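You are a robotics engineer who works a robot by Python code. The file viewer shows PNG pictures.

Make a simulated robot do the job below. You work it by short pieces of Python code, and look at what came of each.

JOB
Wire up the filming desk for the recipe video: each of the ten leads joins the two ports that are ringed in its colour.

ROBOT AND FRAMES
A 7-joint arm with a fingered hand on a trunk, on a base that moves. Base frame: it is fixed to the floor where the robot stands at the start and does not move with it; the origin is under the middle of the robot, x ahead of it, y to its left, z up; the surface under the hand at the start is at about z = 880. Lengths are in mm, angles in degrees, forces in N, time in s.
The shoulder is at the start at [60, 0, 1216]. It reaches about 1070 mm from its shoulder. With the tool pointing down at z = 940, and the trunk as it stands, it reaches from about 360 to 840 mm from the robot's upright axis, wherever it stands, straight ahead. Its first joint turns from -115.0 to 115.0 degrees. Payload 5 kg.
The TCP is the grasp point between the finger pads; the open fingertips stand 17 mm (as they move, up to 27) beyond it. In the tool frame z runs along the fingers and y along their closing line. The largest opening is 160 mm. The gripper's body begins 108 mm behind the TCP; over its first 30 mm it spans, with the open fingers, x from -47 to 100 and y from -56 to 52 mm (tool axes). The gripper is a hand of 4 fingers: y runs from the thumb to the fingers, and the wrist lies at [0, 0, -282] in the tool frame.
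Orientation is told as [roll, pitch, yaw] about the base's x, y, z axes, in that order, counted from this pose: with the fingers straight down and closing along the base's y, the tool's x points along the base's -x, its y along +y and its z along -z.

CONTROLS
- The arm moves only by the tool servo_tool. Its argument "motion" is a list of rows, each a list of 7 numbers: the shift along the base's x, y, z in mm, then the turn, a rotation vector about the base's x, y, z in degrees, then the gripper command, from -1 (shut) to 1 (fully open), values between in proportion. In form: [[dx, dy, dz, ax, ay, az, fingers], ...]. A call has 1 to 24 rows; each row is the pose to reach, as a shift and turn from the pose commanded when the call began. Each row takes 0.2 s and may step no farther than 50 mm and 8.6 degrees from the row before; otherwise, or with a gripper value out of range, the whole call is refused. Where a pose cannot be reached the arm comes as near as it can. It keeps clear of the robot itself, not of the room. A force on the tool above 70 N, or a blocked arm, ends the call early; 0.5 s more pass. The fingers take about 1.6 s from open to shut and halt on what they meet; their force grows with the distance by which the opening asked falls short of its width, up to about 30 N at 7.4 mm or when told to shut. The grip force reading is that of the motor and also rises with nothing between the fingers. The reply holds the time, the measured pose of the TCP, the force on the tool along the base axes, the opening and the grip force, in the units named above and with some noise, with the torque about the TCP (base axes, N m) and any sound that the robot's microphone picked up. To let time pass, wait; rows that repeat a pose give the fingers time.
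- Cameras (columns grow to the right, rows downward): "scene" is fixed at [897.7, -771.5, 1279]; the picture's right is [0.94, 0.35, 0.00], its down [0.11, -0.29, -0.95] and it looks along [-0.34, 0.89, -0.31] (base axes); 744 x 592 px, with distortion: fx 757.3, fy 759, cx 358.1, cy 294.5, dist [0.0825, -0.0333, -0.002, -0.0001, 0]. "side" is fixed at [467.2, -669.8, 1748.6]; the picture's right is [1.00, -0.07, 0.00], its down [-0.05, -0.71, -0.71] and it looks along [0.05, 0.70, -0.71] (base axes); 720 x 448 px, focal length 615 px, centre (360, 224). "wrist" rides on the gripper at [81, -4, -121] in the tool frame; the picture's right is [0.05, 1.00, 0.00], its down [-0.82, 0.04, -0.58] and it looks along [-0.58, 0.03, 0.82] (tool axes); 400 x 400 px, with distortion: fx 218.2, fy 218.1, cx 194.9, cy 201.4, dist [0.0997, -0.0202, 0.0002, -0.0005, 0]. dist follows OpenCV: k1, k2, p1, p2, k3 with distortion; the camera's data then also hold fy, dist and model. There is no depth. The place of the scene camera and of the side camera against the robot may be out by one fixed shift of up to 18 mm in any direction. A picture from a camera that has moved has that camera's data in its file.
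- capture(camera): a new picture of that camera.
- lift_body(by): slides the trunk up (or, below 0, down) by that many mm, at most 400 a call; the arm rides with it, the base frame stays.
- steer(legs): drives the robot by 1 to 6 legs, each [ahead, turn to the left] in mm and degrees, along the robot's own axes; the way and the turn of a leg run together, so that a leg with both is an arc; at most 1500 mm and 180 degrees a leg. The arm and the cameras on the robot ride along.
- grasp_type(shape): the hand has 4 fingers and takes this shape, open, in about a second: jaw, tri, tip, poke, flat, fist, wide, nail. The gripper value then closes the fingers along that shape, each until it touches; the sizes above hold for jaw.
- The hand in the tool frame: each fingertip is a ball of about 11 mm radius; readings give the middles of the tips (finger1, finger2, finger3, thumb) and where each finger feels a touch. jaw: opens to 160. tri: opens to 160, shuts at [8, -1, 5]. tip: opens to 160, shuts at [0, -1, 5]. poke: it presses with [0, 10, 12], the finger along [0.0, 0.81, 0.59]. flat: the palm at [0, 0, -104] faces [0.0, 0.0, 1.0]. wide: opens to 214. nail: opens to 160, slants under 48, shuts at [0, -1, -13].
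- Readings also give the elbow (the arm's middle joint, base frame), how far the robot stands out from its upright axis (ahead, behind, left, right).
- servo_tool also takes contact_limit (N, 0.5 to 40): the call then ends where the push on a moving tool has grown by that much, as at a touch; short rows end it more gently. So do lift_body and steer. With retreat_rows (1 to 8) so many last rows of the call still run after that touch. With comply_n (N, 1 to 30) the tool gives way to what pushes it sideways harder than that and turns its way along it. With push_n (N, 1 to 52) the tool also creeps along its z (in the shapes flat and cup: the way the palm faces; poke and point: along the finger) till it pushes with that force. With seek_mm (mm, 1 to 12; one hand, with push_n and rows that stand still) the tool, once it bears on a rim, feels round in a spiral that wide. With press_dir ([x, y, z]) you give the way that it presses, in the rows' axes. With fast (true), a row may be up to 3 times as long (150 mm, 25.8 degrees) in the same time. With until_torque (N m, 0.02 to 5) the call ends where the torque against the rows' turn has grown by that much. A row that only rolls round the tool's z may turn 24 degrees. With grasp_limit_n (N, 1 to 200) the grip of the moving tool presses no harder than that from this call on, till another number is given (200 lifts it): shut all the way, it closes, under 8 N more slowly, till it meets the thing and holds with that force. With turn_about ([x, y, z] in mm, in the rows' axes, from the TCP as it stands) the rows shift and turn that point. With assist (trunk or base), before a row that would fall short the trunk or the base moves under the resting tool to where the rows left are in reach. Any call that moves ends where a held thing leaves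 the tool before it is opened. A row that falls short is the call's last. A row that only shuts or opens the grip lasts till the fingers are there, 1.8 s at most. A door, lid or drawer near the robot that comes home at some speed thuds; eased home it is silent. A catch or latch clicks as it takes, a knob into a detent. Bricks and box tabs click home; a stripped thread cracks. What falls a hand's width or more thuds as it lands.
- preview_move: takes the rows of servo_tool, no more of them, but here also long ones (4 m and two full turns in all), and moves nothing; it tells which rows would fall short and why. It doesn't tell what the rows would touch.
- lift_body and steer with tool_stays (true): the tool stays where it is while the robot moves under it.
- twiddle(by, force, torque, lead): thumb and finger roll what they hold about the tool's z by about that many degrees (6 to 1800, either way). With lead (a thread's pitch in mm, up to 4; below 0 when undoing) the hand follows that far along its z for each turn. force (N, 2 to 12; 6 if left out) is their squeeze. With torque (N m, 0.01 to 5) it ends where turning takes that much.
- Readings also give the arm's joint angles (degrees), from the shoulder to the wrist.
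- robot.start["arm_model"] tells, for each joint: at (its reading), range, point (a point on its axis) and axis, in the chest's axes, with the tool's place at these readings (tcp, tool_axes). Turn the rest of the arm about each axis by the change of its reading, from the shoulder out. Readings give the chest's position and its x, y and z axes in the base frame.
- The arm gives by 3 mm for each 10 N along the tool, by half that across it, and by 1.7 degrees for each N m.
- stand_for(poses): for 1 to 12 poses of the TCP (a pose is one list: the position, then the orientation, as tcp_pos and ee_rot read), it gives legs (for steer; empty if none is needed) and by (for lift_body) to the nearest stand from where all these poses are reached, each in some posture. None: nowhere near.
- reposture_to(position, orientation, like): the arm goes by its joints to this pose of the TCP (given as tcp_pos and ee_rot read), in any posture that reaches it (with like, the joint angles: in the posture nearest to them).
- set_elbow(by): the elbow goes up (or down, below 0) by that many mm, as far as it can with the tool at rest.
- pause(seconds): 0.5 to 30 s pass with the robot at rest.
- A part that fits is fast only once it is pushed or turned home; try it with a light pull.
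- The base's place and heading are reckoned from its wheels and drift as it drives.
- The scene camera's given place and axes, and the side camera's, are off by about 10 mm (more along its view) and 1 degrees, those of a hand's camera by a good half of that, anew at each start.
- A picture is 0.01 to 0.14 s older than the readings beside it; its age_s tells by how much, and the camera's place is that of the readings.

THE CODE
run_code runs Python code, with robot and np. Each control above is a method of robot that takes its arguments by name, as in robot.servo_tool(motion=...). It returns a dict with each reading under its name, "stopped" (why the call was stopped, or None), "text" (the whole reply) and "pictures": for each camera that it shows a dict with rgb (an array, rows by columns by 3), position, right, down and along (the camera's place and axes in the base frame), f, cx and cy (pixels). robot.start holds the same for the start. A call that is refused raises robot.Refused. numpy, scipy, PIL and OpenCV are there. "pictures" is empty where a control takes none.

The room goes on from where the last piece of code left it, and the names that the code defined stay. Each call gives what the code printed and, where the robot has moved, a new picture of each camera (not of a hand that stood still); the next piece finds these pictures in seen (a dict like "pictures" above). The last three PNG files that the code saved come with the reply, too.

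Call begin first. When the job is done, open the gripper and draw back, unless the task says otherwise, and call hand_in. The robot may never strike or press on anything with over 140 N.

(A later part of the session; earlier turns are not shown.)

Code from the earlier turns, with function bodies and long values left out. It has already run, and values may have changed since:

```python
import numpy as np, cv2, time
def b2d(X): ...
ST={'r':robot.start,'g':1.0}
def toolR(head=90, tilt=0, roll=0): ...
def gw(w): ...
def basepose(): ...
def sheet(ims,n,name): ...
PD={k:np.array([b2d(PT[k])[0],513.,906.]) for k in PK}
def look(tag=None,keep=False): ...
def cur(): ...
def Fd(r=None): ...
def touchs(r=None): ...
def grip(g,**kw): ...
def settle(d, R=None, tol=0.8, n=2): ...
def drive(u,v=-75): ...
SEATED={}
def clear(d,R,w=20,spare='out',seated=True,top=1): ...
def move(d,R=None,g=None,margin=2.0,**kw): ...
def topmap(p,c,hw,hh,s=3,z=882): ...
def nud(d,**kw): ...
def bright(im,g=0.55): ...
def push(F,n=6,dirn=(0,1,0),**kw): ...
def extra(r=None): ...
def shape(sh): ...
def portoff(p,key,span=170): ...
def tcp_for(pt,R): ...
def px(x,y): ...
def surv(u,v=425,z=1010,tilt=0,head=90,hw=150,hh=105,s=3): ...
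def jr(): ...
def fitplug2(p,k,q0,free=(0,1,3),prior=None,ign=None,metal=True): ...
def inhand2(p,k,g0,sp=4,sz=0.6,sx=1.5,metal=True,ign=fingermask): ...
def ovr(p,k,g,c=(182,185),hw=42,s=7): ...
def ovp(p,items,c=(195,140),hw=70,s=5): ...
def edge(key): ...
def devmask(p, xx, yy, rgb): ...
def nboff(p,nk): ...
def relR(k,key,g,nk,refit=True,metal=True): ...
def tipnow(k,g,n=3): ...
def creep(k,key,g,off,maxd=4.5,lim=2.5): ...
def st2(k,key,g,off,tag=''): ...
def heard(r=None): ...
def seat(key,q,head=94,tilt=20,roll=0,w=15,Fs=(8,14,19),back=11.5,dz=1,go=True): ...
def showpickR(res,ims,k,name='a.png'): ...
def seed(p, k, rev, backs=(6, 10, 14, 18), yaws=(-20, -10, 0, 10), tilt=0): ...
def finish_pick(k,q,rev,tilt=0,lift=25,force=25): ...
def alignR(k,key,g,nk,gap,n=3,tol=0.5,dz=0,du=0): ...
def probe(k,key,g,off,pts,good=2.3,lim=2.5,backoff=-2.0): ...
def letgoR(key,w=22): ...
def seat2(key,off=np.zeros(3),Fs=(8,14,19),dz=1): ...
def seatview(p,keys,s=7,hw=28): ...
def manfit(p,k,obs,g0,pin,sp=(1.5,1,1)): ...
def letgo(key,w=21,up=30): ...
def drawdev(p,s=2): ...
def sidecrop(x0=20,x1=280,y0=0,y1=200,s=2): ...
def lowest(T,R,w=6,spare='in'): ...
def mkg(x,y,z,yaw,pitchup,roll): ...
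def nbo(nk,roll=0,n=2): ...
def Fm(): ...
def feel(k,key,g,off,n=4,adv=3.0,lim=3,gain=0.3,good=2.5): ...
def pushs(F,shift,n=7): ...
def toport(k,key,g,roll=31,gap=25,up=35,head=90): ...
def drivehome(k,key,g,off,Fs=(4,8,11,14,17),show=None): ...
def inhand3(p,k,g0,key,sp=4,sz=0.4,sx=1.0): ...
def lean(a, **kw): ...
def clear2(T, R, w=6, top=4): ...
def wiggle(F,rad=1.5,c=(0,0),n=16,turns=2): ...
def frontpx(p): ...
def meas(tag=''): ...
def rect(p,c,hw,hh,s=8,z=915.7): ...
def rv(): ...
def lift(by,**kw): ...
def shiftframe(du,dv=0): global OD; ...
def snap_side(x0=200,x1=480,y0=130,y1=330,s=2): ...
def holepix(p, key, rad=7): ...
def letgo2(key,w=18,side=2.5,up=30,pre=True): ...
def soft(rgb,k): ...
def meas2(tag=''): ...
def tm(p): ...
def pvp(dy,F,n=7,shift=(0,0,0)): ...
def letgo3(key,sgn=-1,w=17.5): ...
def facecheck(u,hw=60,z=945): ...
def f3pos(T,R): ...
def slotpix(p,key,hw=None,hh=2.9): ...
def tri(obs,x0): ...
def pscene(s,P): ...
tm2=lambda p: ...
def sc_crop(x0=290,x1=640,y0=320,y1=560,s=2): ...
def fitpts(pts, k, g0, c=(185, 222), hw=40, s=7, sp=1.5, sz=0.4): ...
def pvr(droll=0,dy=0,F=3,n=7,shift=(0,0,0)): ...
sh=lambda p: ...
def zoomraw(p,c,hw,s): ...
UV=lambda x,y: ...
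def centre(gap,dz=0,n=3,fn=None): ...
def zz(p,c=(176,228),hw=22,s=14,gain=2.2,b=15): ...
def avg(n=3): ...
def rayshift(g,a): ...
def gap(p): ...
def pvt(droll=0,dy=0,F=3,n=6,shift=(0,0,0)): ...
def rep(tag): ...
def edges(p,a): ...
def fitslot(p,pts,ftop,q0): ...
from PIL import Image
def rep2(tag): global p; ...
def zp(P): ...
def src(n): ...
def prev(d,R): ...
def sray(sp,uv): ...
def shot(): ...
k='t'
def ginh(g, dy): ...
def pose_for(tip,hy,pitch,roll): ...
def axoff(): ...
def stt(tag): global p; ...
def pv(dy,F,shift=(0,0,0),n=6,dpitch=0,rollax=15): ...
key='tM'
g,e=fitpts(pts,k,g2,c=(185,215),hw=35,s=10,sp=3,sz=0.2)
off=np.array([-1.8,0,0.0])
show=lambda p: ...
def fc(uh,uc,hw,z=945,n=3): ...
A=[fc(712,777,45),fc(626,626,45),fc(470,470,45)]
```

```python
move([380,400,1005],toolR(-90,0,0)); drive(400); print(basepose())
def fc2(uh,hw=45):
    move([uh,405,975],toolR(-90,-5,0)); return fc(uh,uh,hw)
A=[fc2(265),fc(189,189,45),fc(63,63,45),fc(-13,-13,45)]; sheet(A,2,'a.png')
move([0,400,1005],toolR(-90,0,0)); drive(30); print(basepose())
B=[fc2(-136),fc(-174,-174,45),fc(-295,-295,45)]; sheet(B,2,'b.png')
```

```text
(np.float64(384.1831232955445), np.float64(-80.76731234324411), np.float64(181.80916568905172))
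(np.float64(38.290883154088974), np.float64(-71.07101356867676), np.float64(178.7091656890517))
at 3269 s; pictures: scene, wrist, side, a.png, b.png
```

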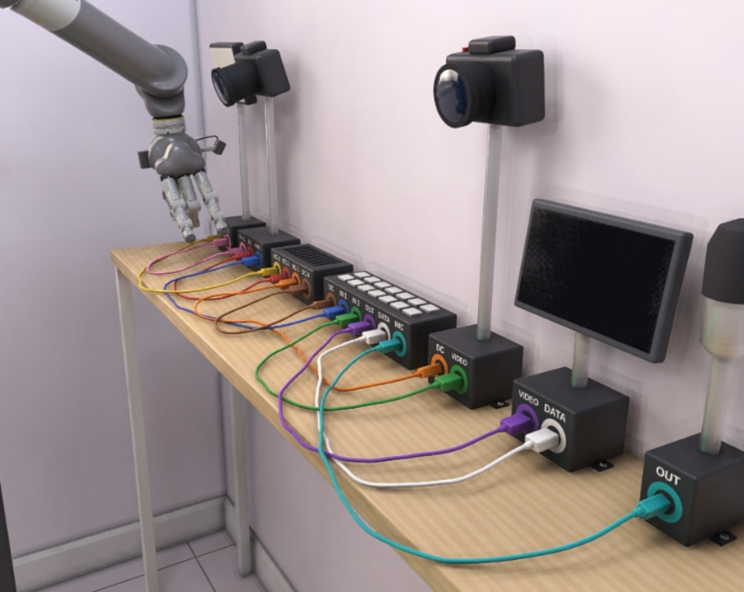

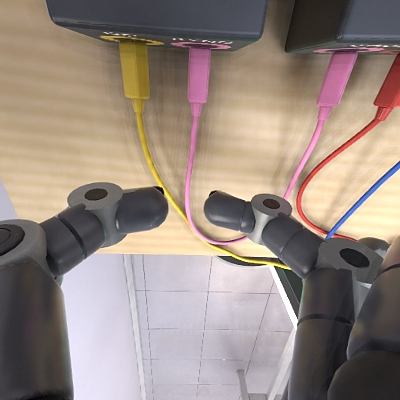

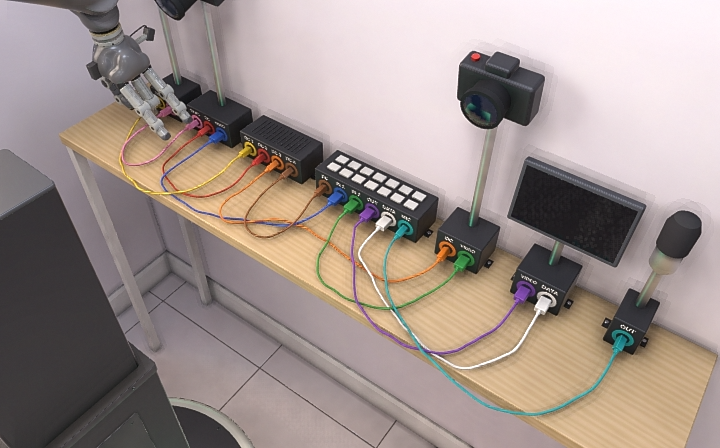

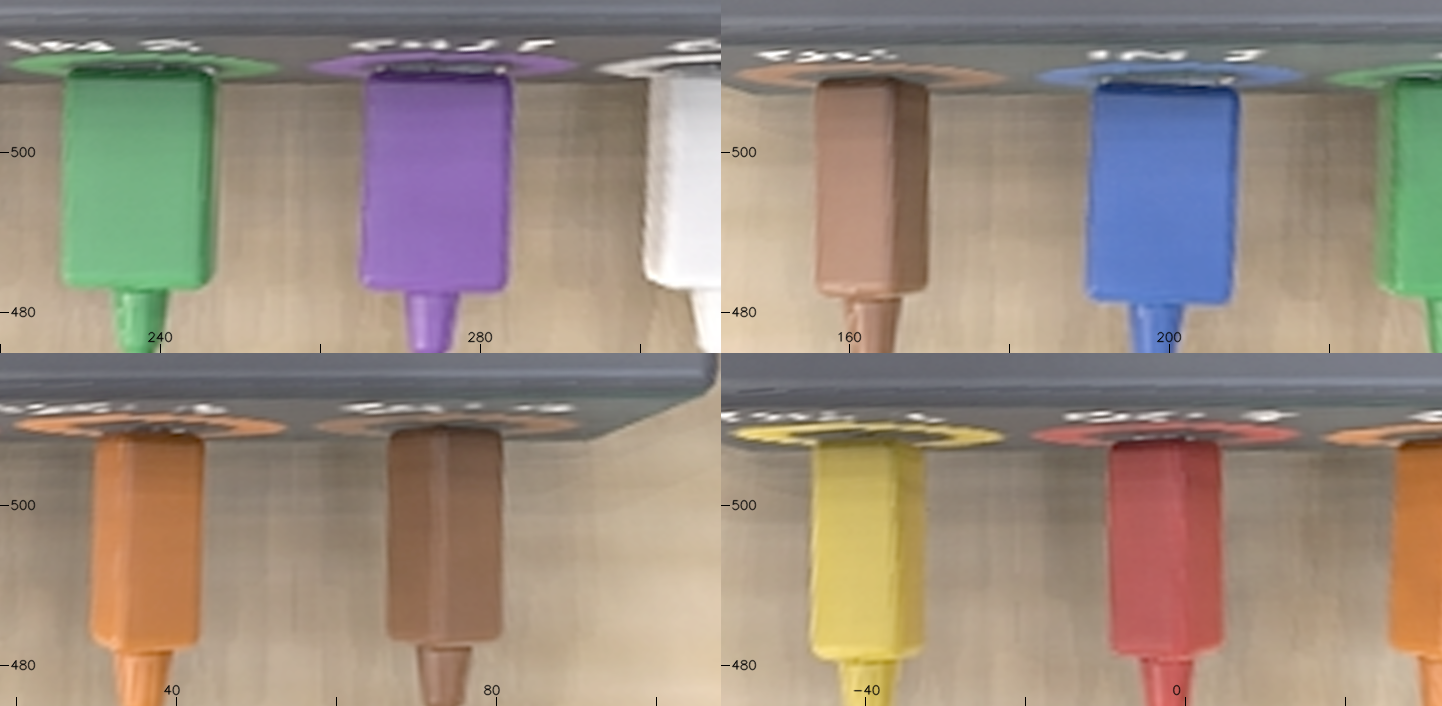

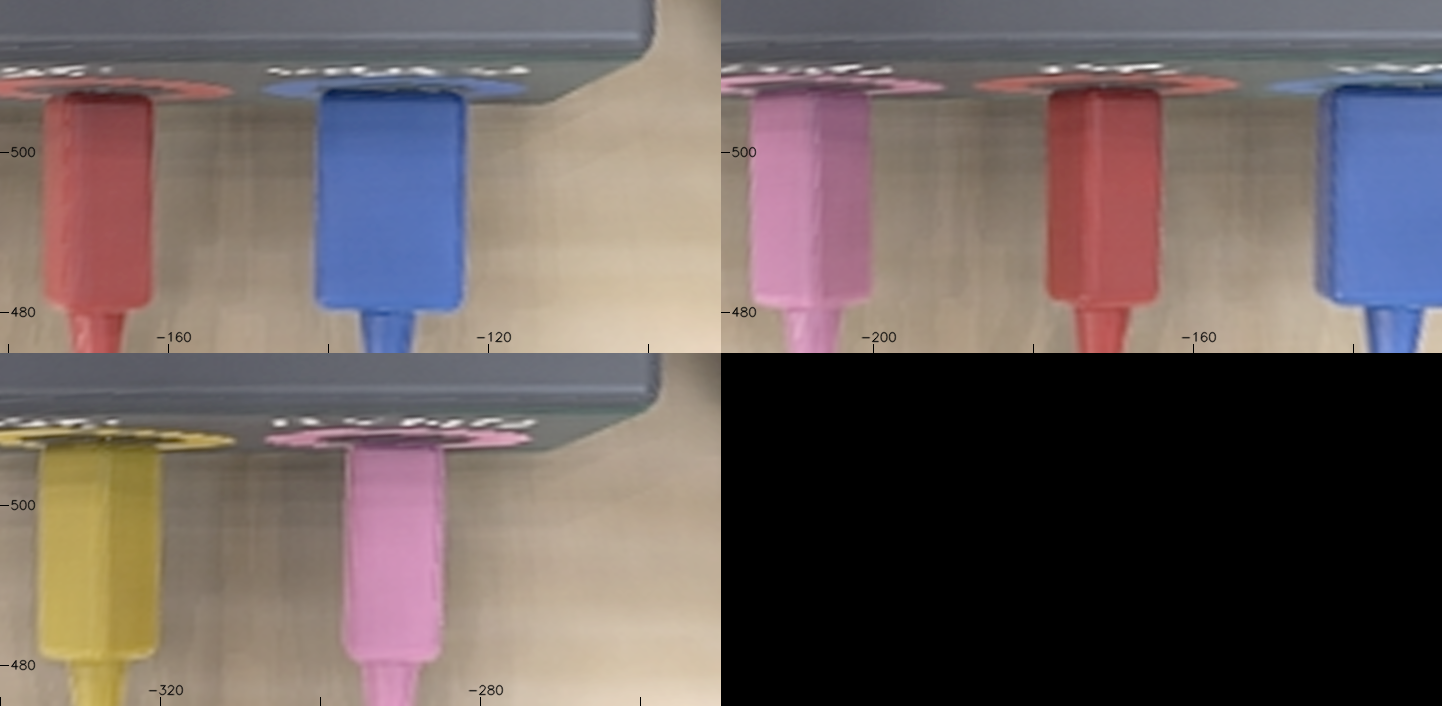

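```python
move([-200,385,1005],toolR(-90,0,0)); move([-60,370,1005],toolR(-90,0,0)); move([-40,370,1005],toolR(0,0,0)); move([0,385,1005],toolR(90,0,0))
drive(380); p,im=surv(245); Image.fromarray(im).save('a.png'); print(basepose())
```

```text
SHORT 4.9 0.2
reloc [-10.98  -3.03  -0.03] ['bS', 'vS', 'wS', 'tS'] rms 0.12 base [395.38 -77.25 178.84]
(np.float64(395.38140377647585), np.float64(-77.25025022640519), np.float64(178.84012366778612))
at 3283 s; pictures: scene, wrist, side, a.png
```

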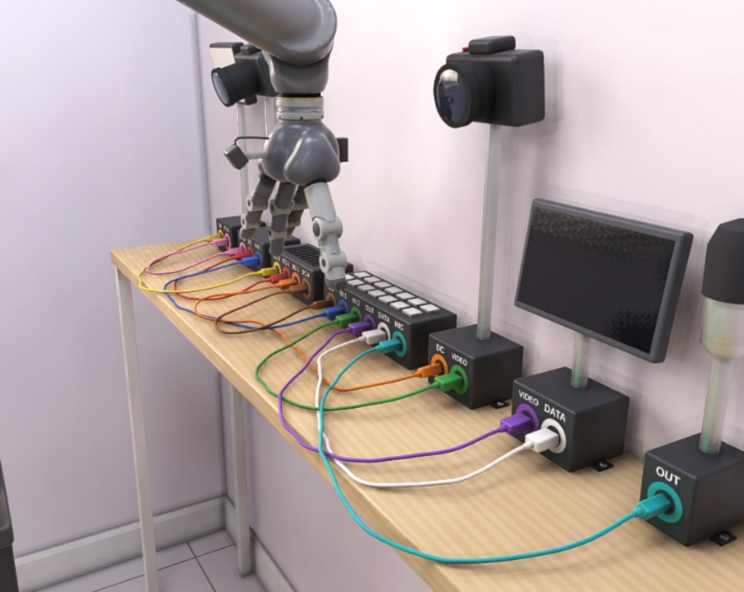

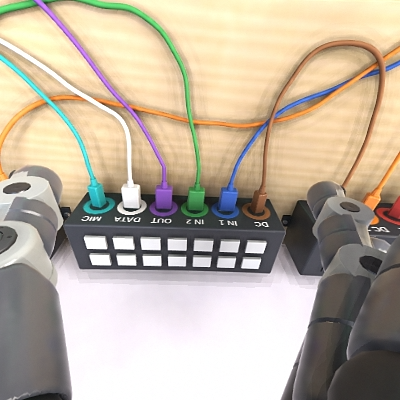

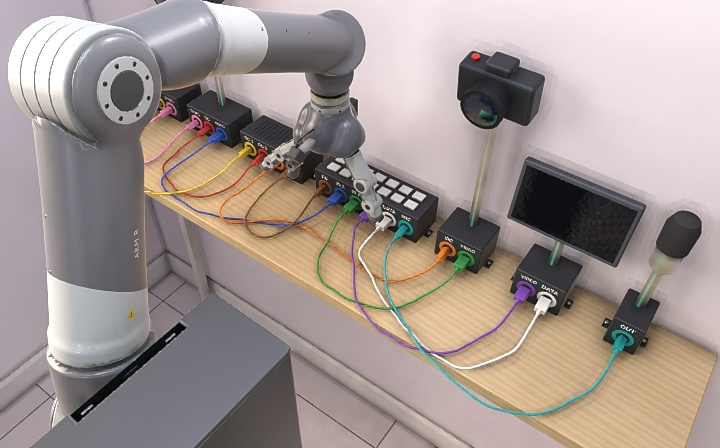

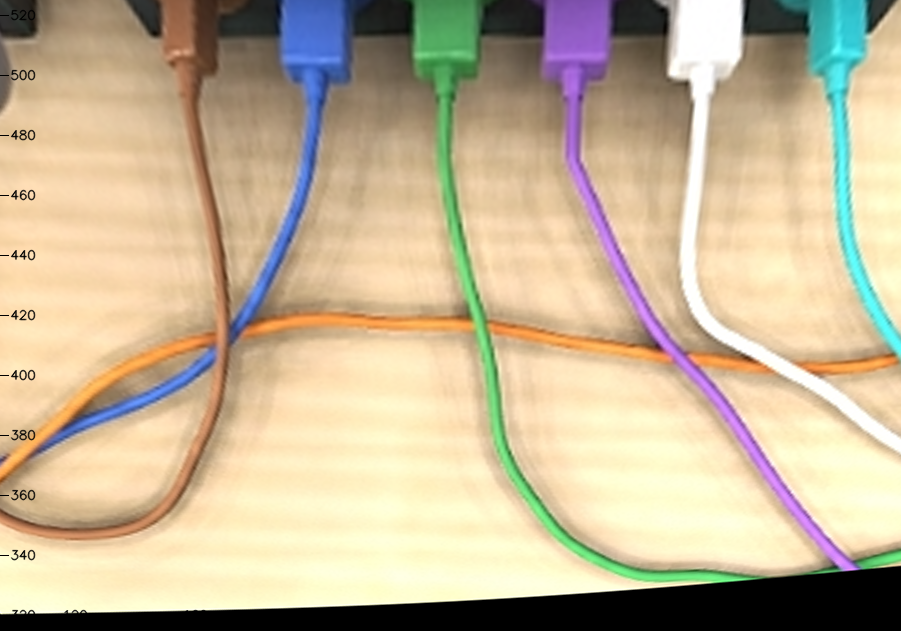

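```python
key='bS'; k='b'
move([215,430,985],toolR(92,12,6)); shape('tip'); grip(gw(14),grasp_limit_n=200); print(ST['r']['grip_width'])
for kk in ('bS','gS','vS','wS','vM','wM'):
  for roll in (8,12,16):
    R=toolR(93,18,roll); T=tcp_for(PD[kk]+[0,-40.5,1],R); print(kk,roll,clear(T,R,14,'out',top=2),[c for c in clear(T,R,3,'in',top=4) if c[2]!='plug'+kk][:3])
```

```text
13.7
bS 8 [(2.5, 'thumb', 'pluggS'), (3.6, 'thumb', 'plugbS')] [(5.0, 'thumb', 'pluggS'), (8.5, 'f3', 'power'), (9.8, 'finger', 'plugnS')]
bS 12 [(2.4, 'thumb', 'pluggS'), (3.5, 'thumb', 'plugbS')] [(4.2, 'thumb', 'pluggS'), (9.1, 'f3', 'power'), (10.8, 'finger', 'plugnS')]
bS 16 [(2.3, 'thumb', 'pluggS'), (3.4, 'thumb', 'plugbS')] [(3.7, 'thumb', 'pluggS'), (10.0, 'f3', 'power'), (11.9, 'finger', 'plugnS')]
gS 8 [(2.5, 'thumb', 'plugvS'), (3.6, 'thumb', 'pluggS')] [(5.0, 'thumb', 'plugvS'), (7.6, 'f3', 'switch'), (8.4, 'finger', 'plugbS')]
gS 12 [(2.4, 'thumb', 'plugvS'), (3.5, 'thumb', 'pluggS')] [(4.2, 'thumb', 'plugvS'), (7.5, 'f3', 'switch'), (9.3, 'finger', 'plugbS')]
gS 16 [(2.3, 'thumb', 'plugvS'), (3.4, 'thumb', 'pluggS')] [(3.7, 'thumb', 'plugvS'), (7.3, 'f3', 'switch'), (10.1, 'finger', 'plugbS')]
vS 8 [(2.5, 'thumb', 'plugwS'), (3.6, 'thumb', 'plugvS')] [(5.0, 'thumb', 'plugwS'), (7.6, 'f3', 'switch'), (8.4, 'finger', 'pluggS')]
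vS 12 [(2.4, 'thumb', 'plugwS'), (3.5, 'thumb', 'plugvS')] [(4.2, 'thumb', 'plugwS'), (7.5, 'f3', 'switch'), (9.3, 'finger', 'pluggS')]
vS 16 [(2.3, 'thumb', 'plugwS'), (3.4, 'thumb', 'plugvS')] [(3.7, 'thumb', 'plugwS'), (7.3, 'f3', 'switch'), (10.1, 'finger', 'pluggS')]
wS 8 [(3.6, 'thumb', 'plugwS'), (3.9, 'thumb', 'plugtS')] [(6.4, 'thumb', 'plugtS'), (7.6, 'f3', 'switch'), (8.4, 'finger', 'plugvS')]
wS 12 [(3.2, 'thumb', 'plugtS'), (3.5, 'thumb', 'plugwS')] [(5.6, 'thumb', 'plugtS'), (7.5, 'f3', 'switch'), (9.3, 'finger', 'plugvS')]
wS 16 [(2.8, 'thumb', 'plugtS'), (3.4, 'thumb', 'plugwS')] [(5.0, 'thumb', 'plugtS'), (7.3, 'f3', 'switch'), (10.1, 'finger', 'plugvS')]
vM 8 [(2.5, 'thumb', 'plugwM'), (3.6, 'thumb', 'plugvM')] [(5.0, 'thumb', 'plugwM'), (7.6, 'f3', 'cam2'), (12.4, 'f3', 'pluggC')]
vM 12 [(2.4, 'thumb', 'plugwM'), (3.5, 'thumb', 'plugvM')] [(4.2, 'thumb', 'plugwM'), (7.5, 'f3', 'cam2'), (19.2, 'f3', 'pluggC')]
vM 16 [(2.3, 'thumb', 'plugwM'), (3.4, 'thumb', 'plugvM')] [(3.7, 'thumb', 'plugwM'), (7.4, 'f3', 'cam2'), (26.0, 'f3', 'pluggC')]
wM 8 [(3.6, 'thumb', 'plugwM'), (6.7, 'finger', 'plugvM')] [(8.4, 'finger', 'plugvM'), (27.7, 'f3', 'mon'), (29.2, 'f3', 'cam2')]
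wM 12 [(3.5, 'thumb', 'plugwM'), (7.1, 'finger', 'plugvM')] [(9.3, 'finger', 'plugvM'), (25.6, 'f3', 'mon'), (30.9, 'f3', 'cam2')]
wM 16 [(3.4, 'thumb', 'plugwM'), (7.7, 'finger', 'plugvM')] [(10.1, 'finger', 'plugvM'), (24.4, 'f3', 'mon'), (33.0, 'f3', 'cam2')]
at 3288 s; pictures: scene, wrist, side
```

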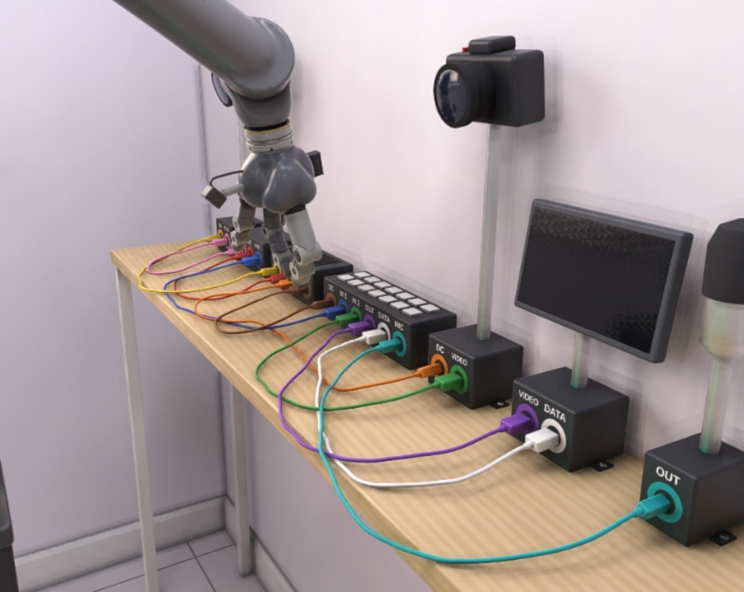

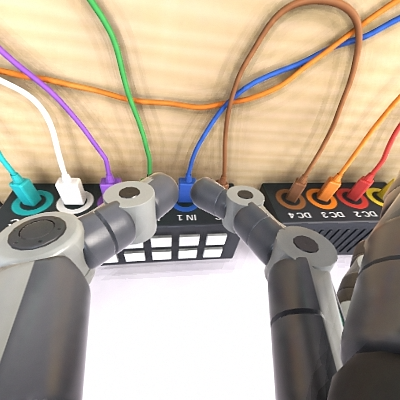

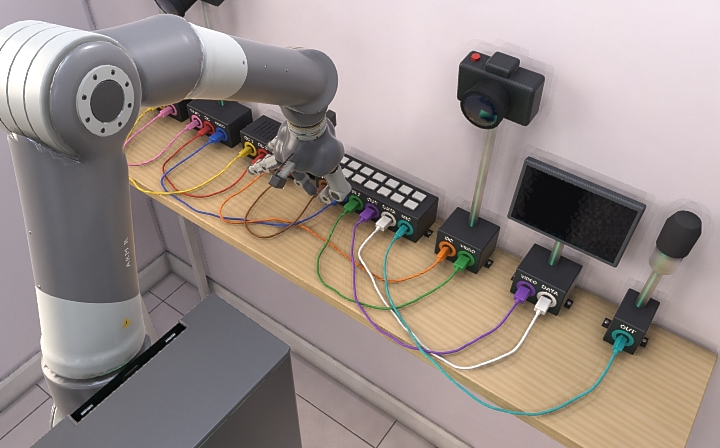

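```python
def repress(kk,roll=10,Fs=(8,14,18),w=13):
    global key,k
    key=kk; k=kk[0]; R=toolR(93,18,roll)
    if abs(ST['r']['grip_width']-w)>2: grip(gw(w),grasp_limit_n=200)
    T=tcp_for(PD[kk]+[0,-42,1],R); c=cur()
    move([c[0],min(c[1],460),max(c[2],945)]); move(T+[0,-6,36],R); move(T+[0,0,22],R); p0=avg(2); o=portoff(p0,kk); o=np.zeros(3) if o is None else o; o[1]=np.clip(o[1]-1,-2,0.5)
    print(kk,'off',o.round(1)); T=T+o
    r=move(T,R,step=4,contact_limit=2.5,margin=None)
    if r['stopped']: print('STOP',b2d(r['tcp_pos']),T,touchs()); return [zz(look(),c=(187,195),hw=40,s=5,gain=1.4)]
    settle(T); ims=[zz(look(),c=(187,195),hw=40,s=5,gain=1.4)]
    grip(-1,grasp_limit_n=6); print(' shut',ST['r']['grip_width'],Fd(),touchs())
    for F in (3,)+tuple(Fs):
        f=Fd(); r=pushs(F,np.clip([f[0]*0.15,0,f[2]*0.15],-0.8,0.8),n=7); print(' ',F,(b2d(r['tcp_pos'])-T).round(1),Fd(),extra(r),[i for i,t in enumerate(touchs() or []) if t is not None],r['grip_width'])
        if F in (3,Fs[-1]): ims.append(zz(avg(2),c=(187,195),hw=40,s=5,gain=1.4))
    push(2,n=5); grip(gw(w),grasp_limit_n=200); print(' open',Fd(),touchs()); nud([0,-2,3],step=2); nud([2,-5,25],step=6); print(' up',Fd(),extra())
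    return ims
ims=repress('bS'); sheet(ims,3,'a.png')
```

```text
bS off [-0.2 -2.   0. ]
 shut 0.2 [ 1.09 -1.31 -0.7 ] [None, None, None, [-4.7, -1.6, 10.5]]
  3 [ 0.4  0.2 -0.2] [-0.34 -2.24  0.  ] [] [1, 3] 0.2
  8 [0.3 0.9 0.4] [ 1.31 -6.72  0.1 ] [] [1, 3] 0.2
  14 [-0.5  2.3 -2.4] [  0.51 -14.03   1.2 ] [] [1, 3] 0.2
  18 [-0.4  3.6 -2.6] [  2.43 -18.68   0.7 ] [] [1, 3] 0.2
 open [-1.27  0.11  1.  ] None
 up [-0.79 -0.14 -0.3 ] []
at 3305 s; pictures: scene, wrist, side, a.png
```

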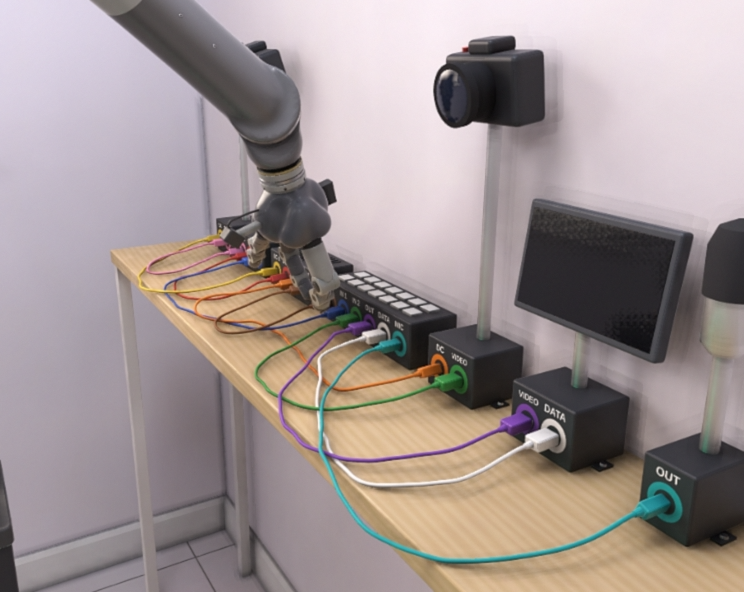

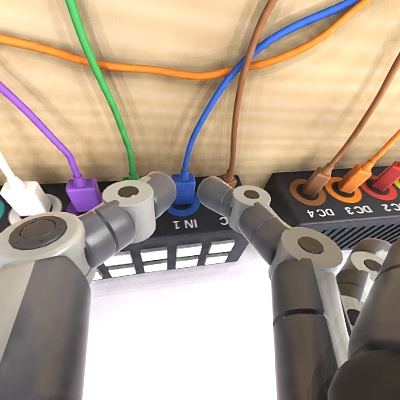

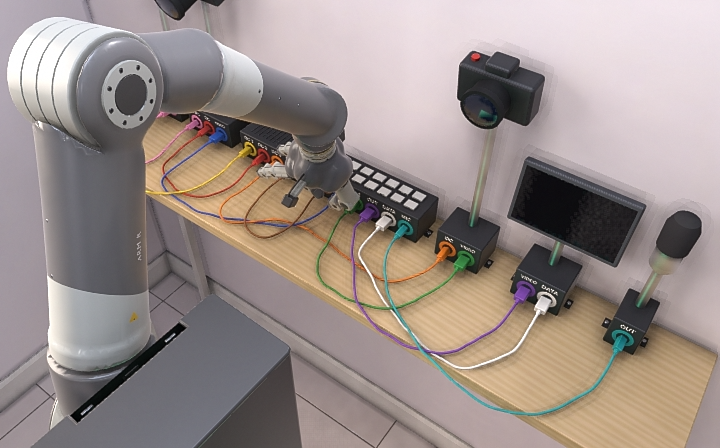

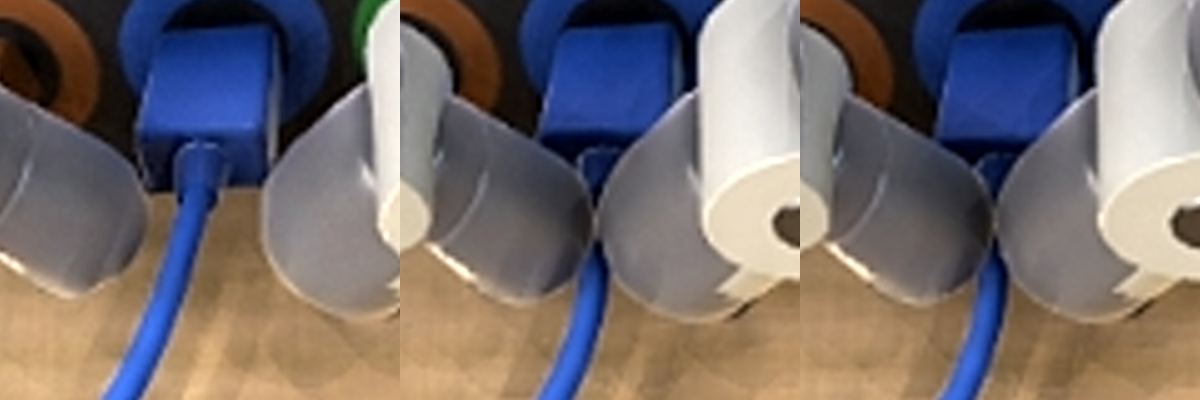

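```python
def toR(u): move([u,380,1005],toolR(90,0,0)); move([u,370,1005],toolR(0,0,0)); move([u,385,1005],toolR(-90,0,0))
def toN(u): move([u,385,1005],toolR(-90,0,0)); move([u,370,1005],toolR(0,0,0)); move([u,380,1005],toolR(90,0,0))
move([215,440,975],toolR(92,10,4)); toR(230)
def fc(uh,uc,hw,z=955,n=4,v=432):
    move([uh,v,z],toolR(-90,-5,0)); p=avg(n); return np.array(bright(topmap(p,(uc,497),hw,22,s=8,z=915.7),0.7))
A=[fc(189,189,45),fc(265,265,45)]; sheet(A,2,'a.png')
```

```text
SHORT 5.2 0.2
at 3315 s; pictures: scene, wrist, side, a.png
```

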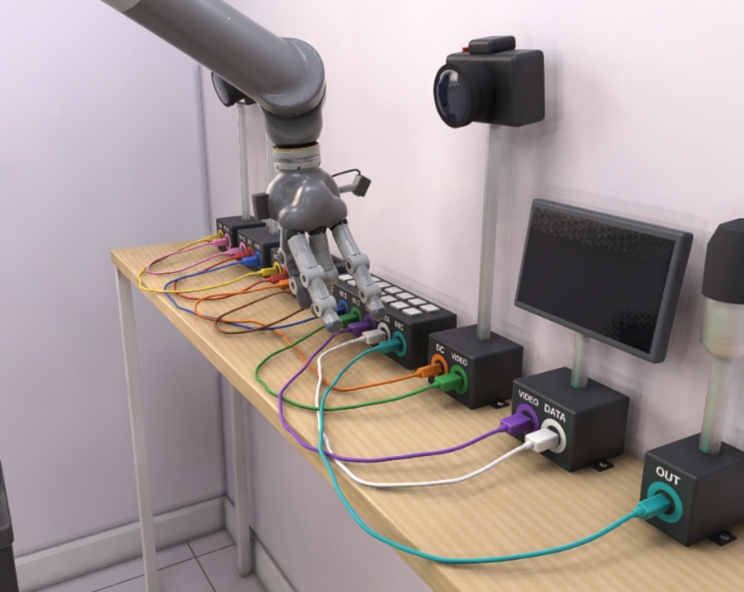

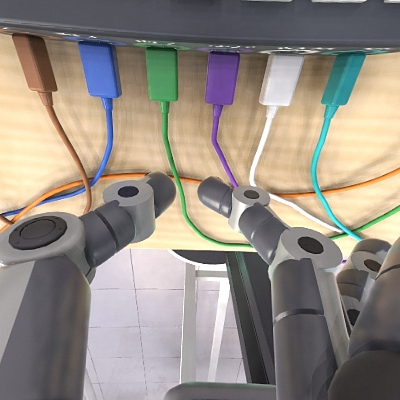

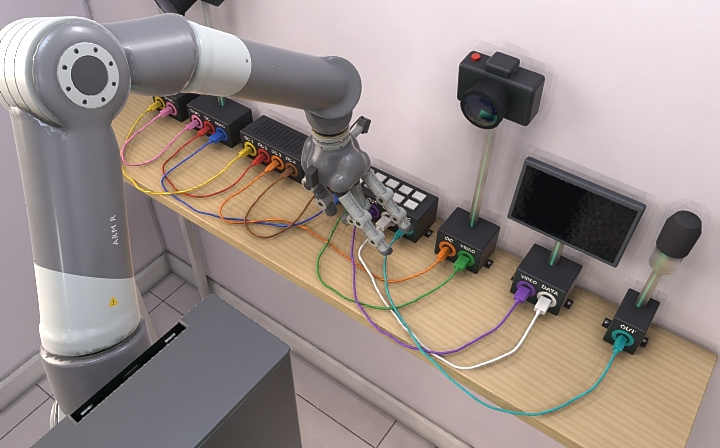

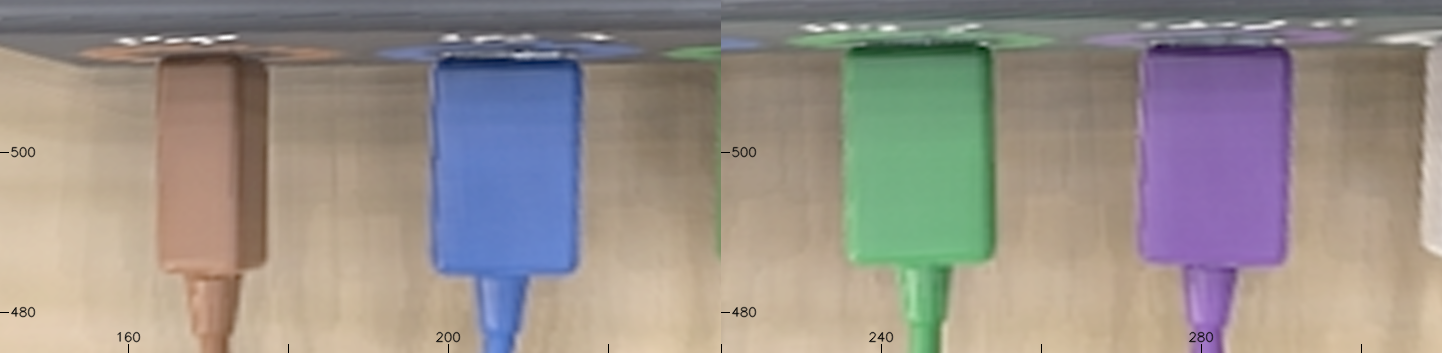

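```python
toN(250); move([246,430,985],toolR(92,12,6))
ims=[]
for kk in ('gS','vS','wS'):
    i_=repress(kk); ims+=i_
    if len(i_)<3: break
sheet(ims,3,'a.png')
```

```text
SHORT 4.1 0.5
SHORT 4.5 0.3
gS off [ 2.3 -2.   0. ]
 shut 0.0 [-0.11 -0.49  0.6 ] None
  3 [0.1 1.  0.4] [-0.28 -2.32 -0.2 ] [] [1] 0.0
  8 [-0.2  2.6  1. ] [-1.02 -7.36  0.  ] [] [1, 3] 0.0
  14 [-1.2  2.9  1.1] [  1.74 -13.01   0.2 ] [] [1, 3] 0.0
  18 [-1.1  3.5  0.6] [  0.36 -17.28  -0.3 ] [] [1, 3] 0.0
 open [-0.91  0.15  0.2 ] None
 up [-0.73  0.56 -0.4 ] []
vS off [ 0. -1.  0.]
 shut 0.0 [ 0.22 -0.73  0.2 ] None
  3 [-0.3 -0.7  1.2] [-0.65 -3.28  0.5 ] [] [1, 3] 0.0
  8 [ 0.1 -0.1 -1.1] [-0.16 -7.3   0.3 ] [] [1, 3] 0.0
  14 [ 1.   2.1 -0.3] [  0.78 -13.42   0.3 ] [] [1, 3] 0.0
  18 [-1.4  2.  -0.6] [  1.79 -17.13   0.6 ] [] [1, 3] 0.0
 open [ 0.33 -0.24  0.9 ] None
 up [-0.56  0.05  0.1 ] []
wS off [ 0.2 -1.4  0. ]
 shut 0.0 [ 0.62 -1.05  1.2 ] None
  3 [-0.9 -1.4 -0.3] [ 1.69 -4.06  0.6 ] [] [3] 0.0
  8 [-0.1 -0.1 -0.3] [ 0.58 -7.72  1.3 ] [] [1, 3] 0.0
  14 [-1.1  1.7 -0.6] [  1.45 -12.2    0.2 ] [] [1, 3] 0.0
  18 [-0.5  2.2 -0.2] [  1.23 -17.08   0.2 ] [] [1, 3] 0.0
 open [-0.4   0.32  0.2 ] None
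 up [-0.51 -0.17  0.3 ] []
at 3376 s; pictures: scene, wrist, side, a.png
```

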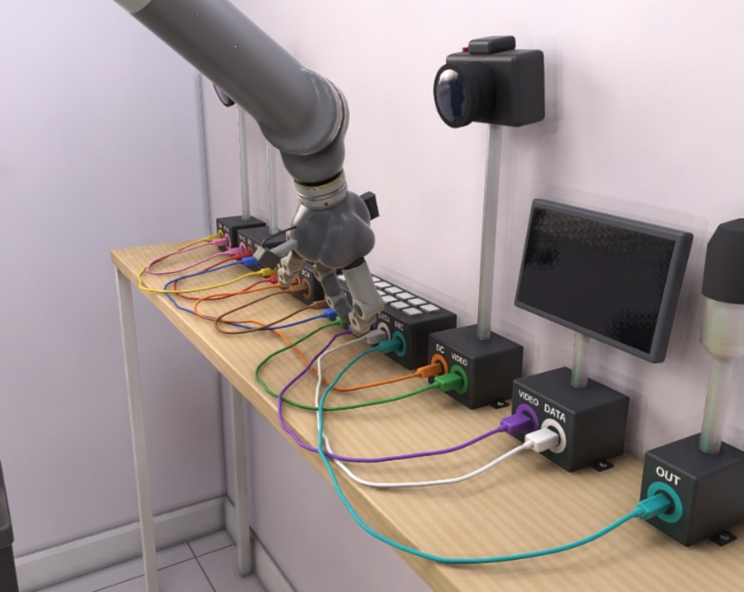

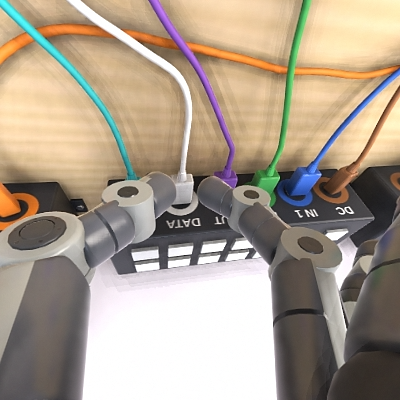

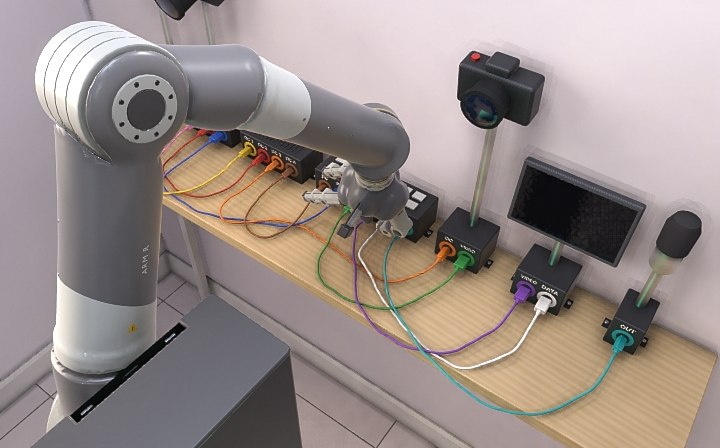

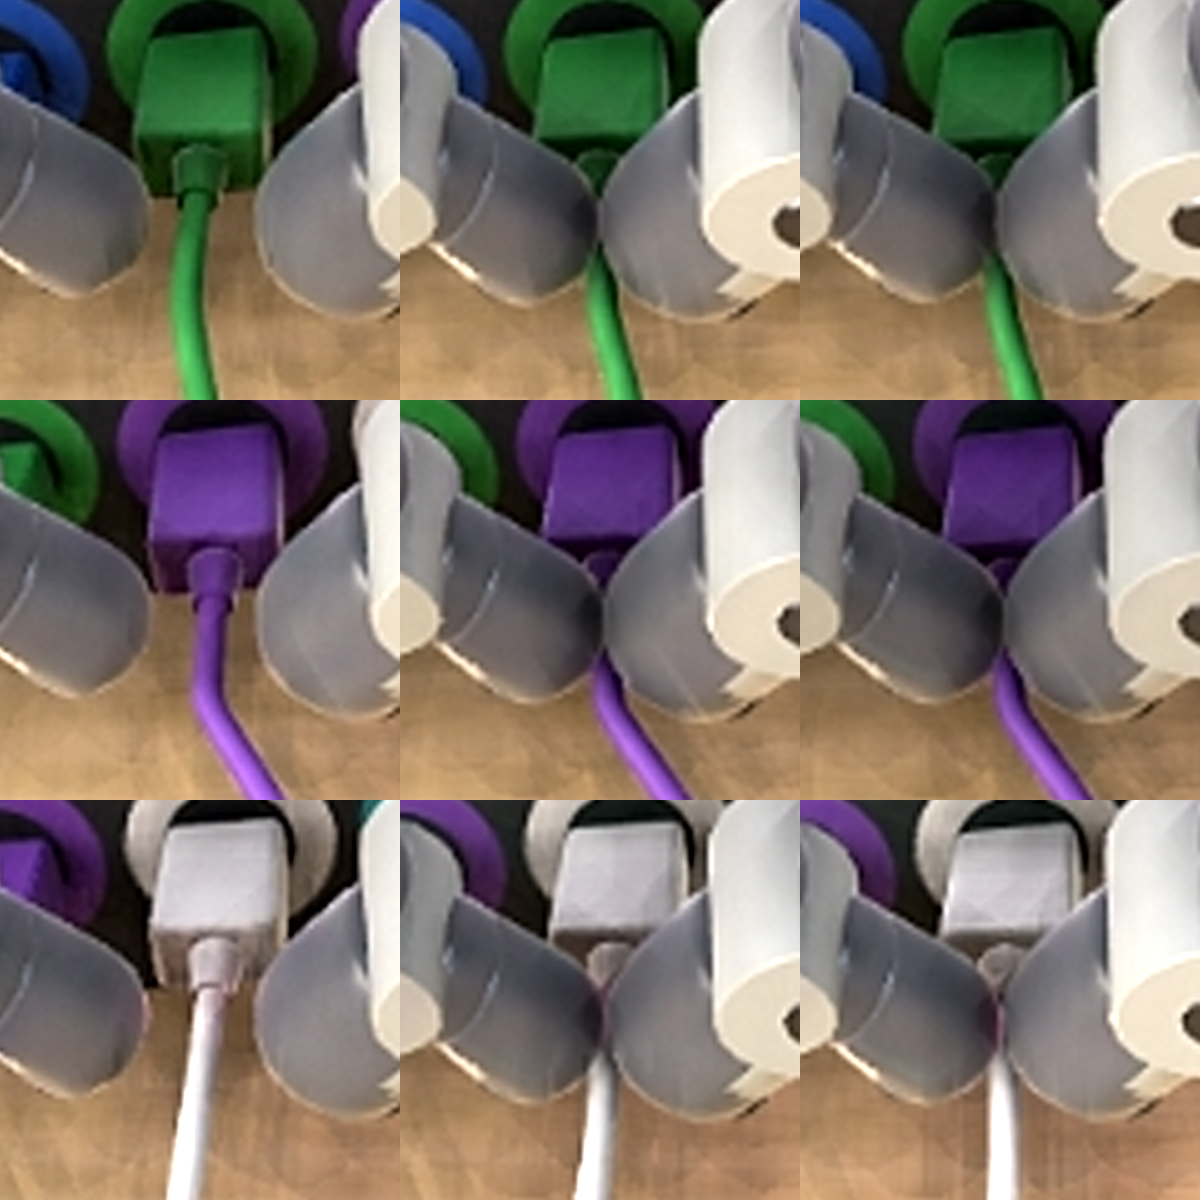

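```python
move([325,440,975],toolR(92,10,4)); move([340,395,1005],toolR(90,0,0)); drive(760); p,im=surv(600); print(basepose())
grip(gw(13),grasp_limit_n=200); move([607,430,985],toolR(92,12,6))
ims=[]
for kk in ('vM','wM'):
    i_=repress(kk); ims+=i_
    if len(i_)<3: break
sheet(ims,3,'a.png')
```

```text
SHORT 5.4 0.2
SHORT 4.3 0.5
reloc [ 4.06 -2.25  0.59] ['vM', 'wM'] rms 0.05 base [747.64 -76.85 180.75]
(np.float64(747.6442866286473), np.float64(-76.85094111171057), np.float64(180.74986491677728))
vM off [ 0.9 -2.   0. ]
 shut 0.0 [-0.22 -1.47 -0.5 ] None
  3 [-0.9  1.8 -0. ] [-0.42 -2.8   0.1 ] [] [1, 3] 0.0
  8 [-0.1  1.4  0.6] [ 0.61 -9.44  0.3 ] [] [1, 3] 0.0
  14 [-1.1  2.3  0.6] [ -0.36 -13.47   0.2 ] [] [1, 3] 0.0
  18 [-1.4  2.7  0.6] [ -0.05 -16.7    0.7 ] [] [1, 3] 0.0
 open [-0.18 -0.41 -1.3 ] None
 up [-0.36  1.39 -0.2 ] []
wM off [ 0.5 -1.   0. ]
 shut 0.1 [ 0.23 -1.23 -0.8 ] None
  3 [-1.  -0.6 -1. ] [-0.22 -1.47  0.1 ] [] [] 0.1
  8 [-1.1  1.  -1.4] [-1.03 -8.07  0.2 ] [] [1, 3] 0.1
  14 [-1.5  2.1 -2.1] [ -0.12 -13.92   0.3 ] [] [1, 3] 0.1
  18 [-1.7  3.  -1.6] [ -0.43 -18.43   0.1 ] [] [1, 3] 0.1
 open [ 0.13 -0.8  -0.7 ] None
 up [ 1.24 -0.41 -0.6 ] []
at 3423 s; pictures: scene, wrist, side, a.png
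```

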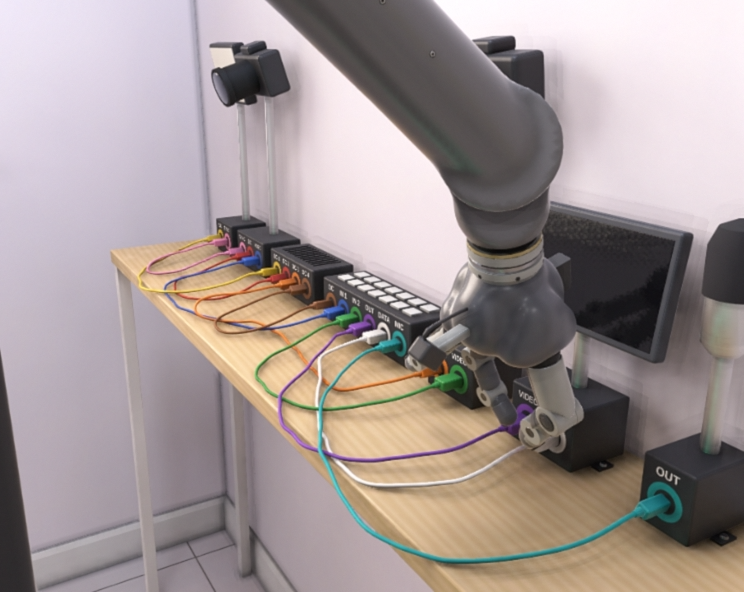

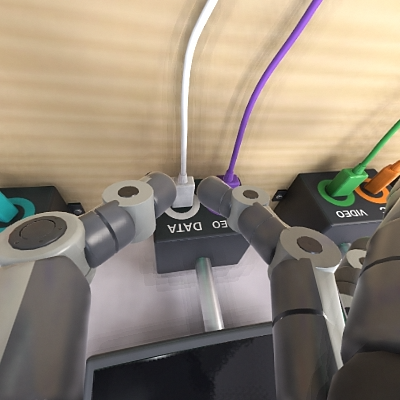

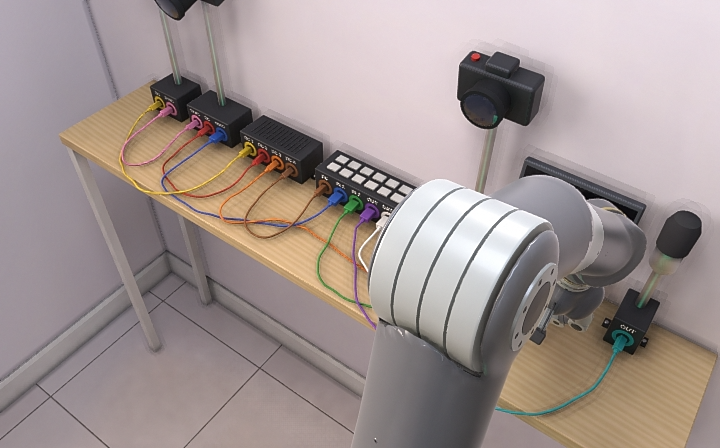

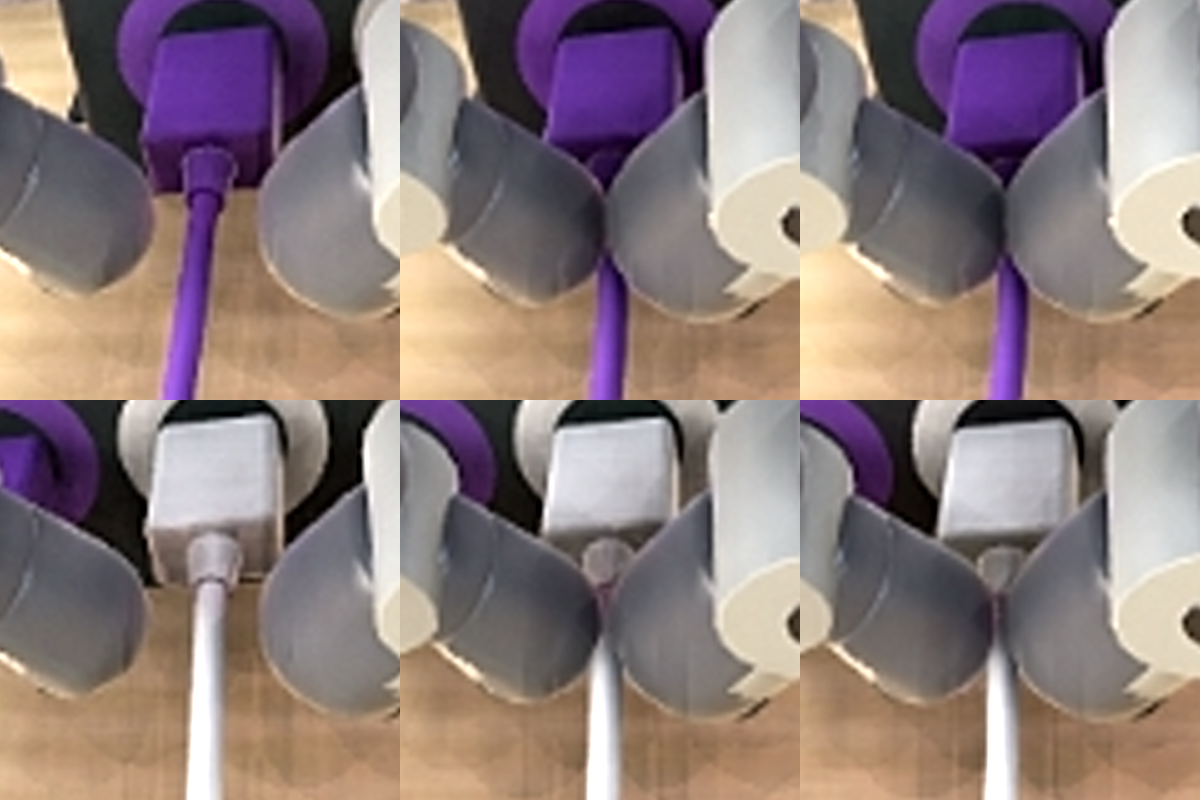

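```python
move([645,440,975],toolR(92,10,4)); toR(640)
A=[fc(626,626,45,v=428),fc(470,470,45,v=428),fc(341,341,45,v=428),fc(265,265,45,v=428)]; sheet(A,2,'a.png')
```

```text
SHORT 4.8 0.6
SHORT 4.6 0.6
at 3436 s; pictures: scene, wrist, side, a.png
```

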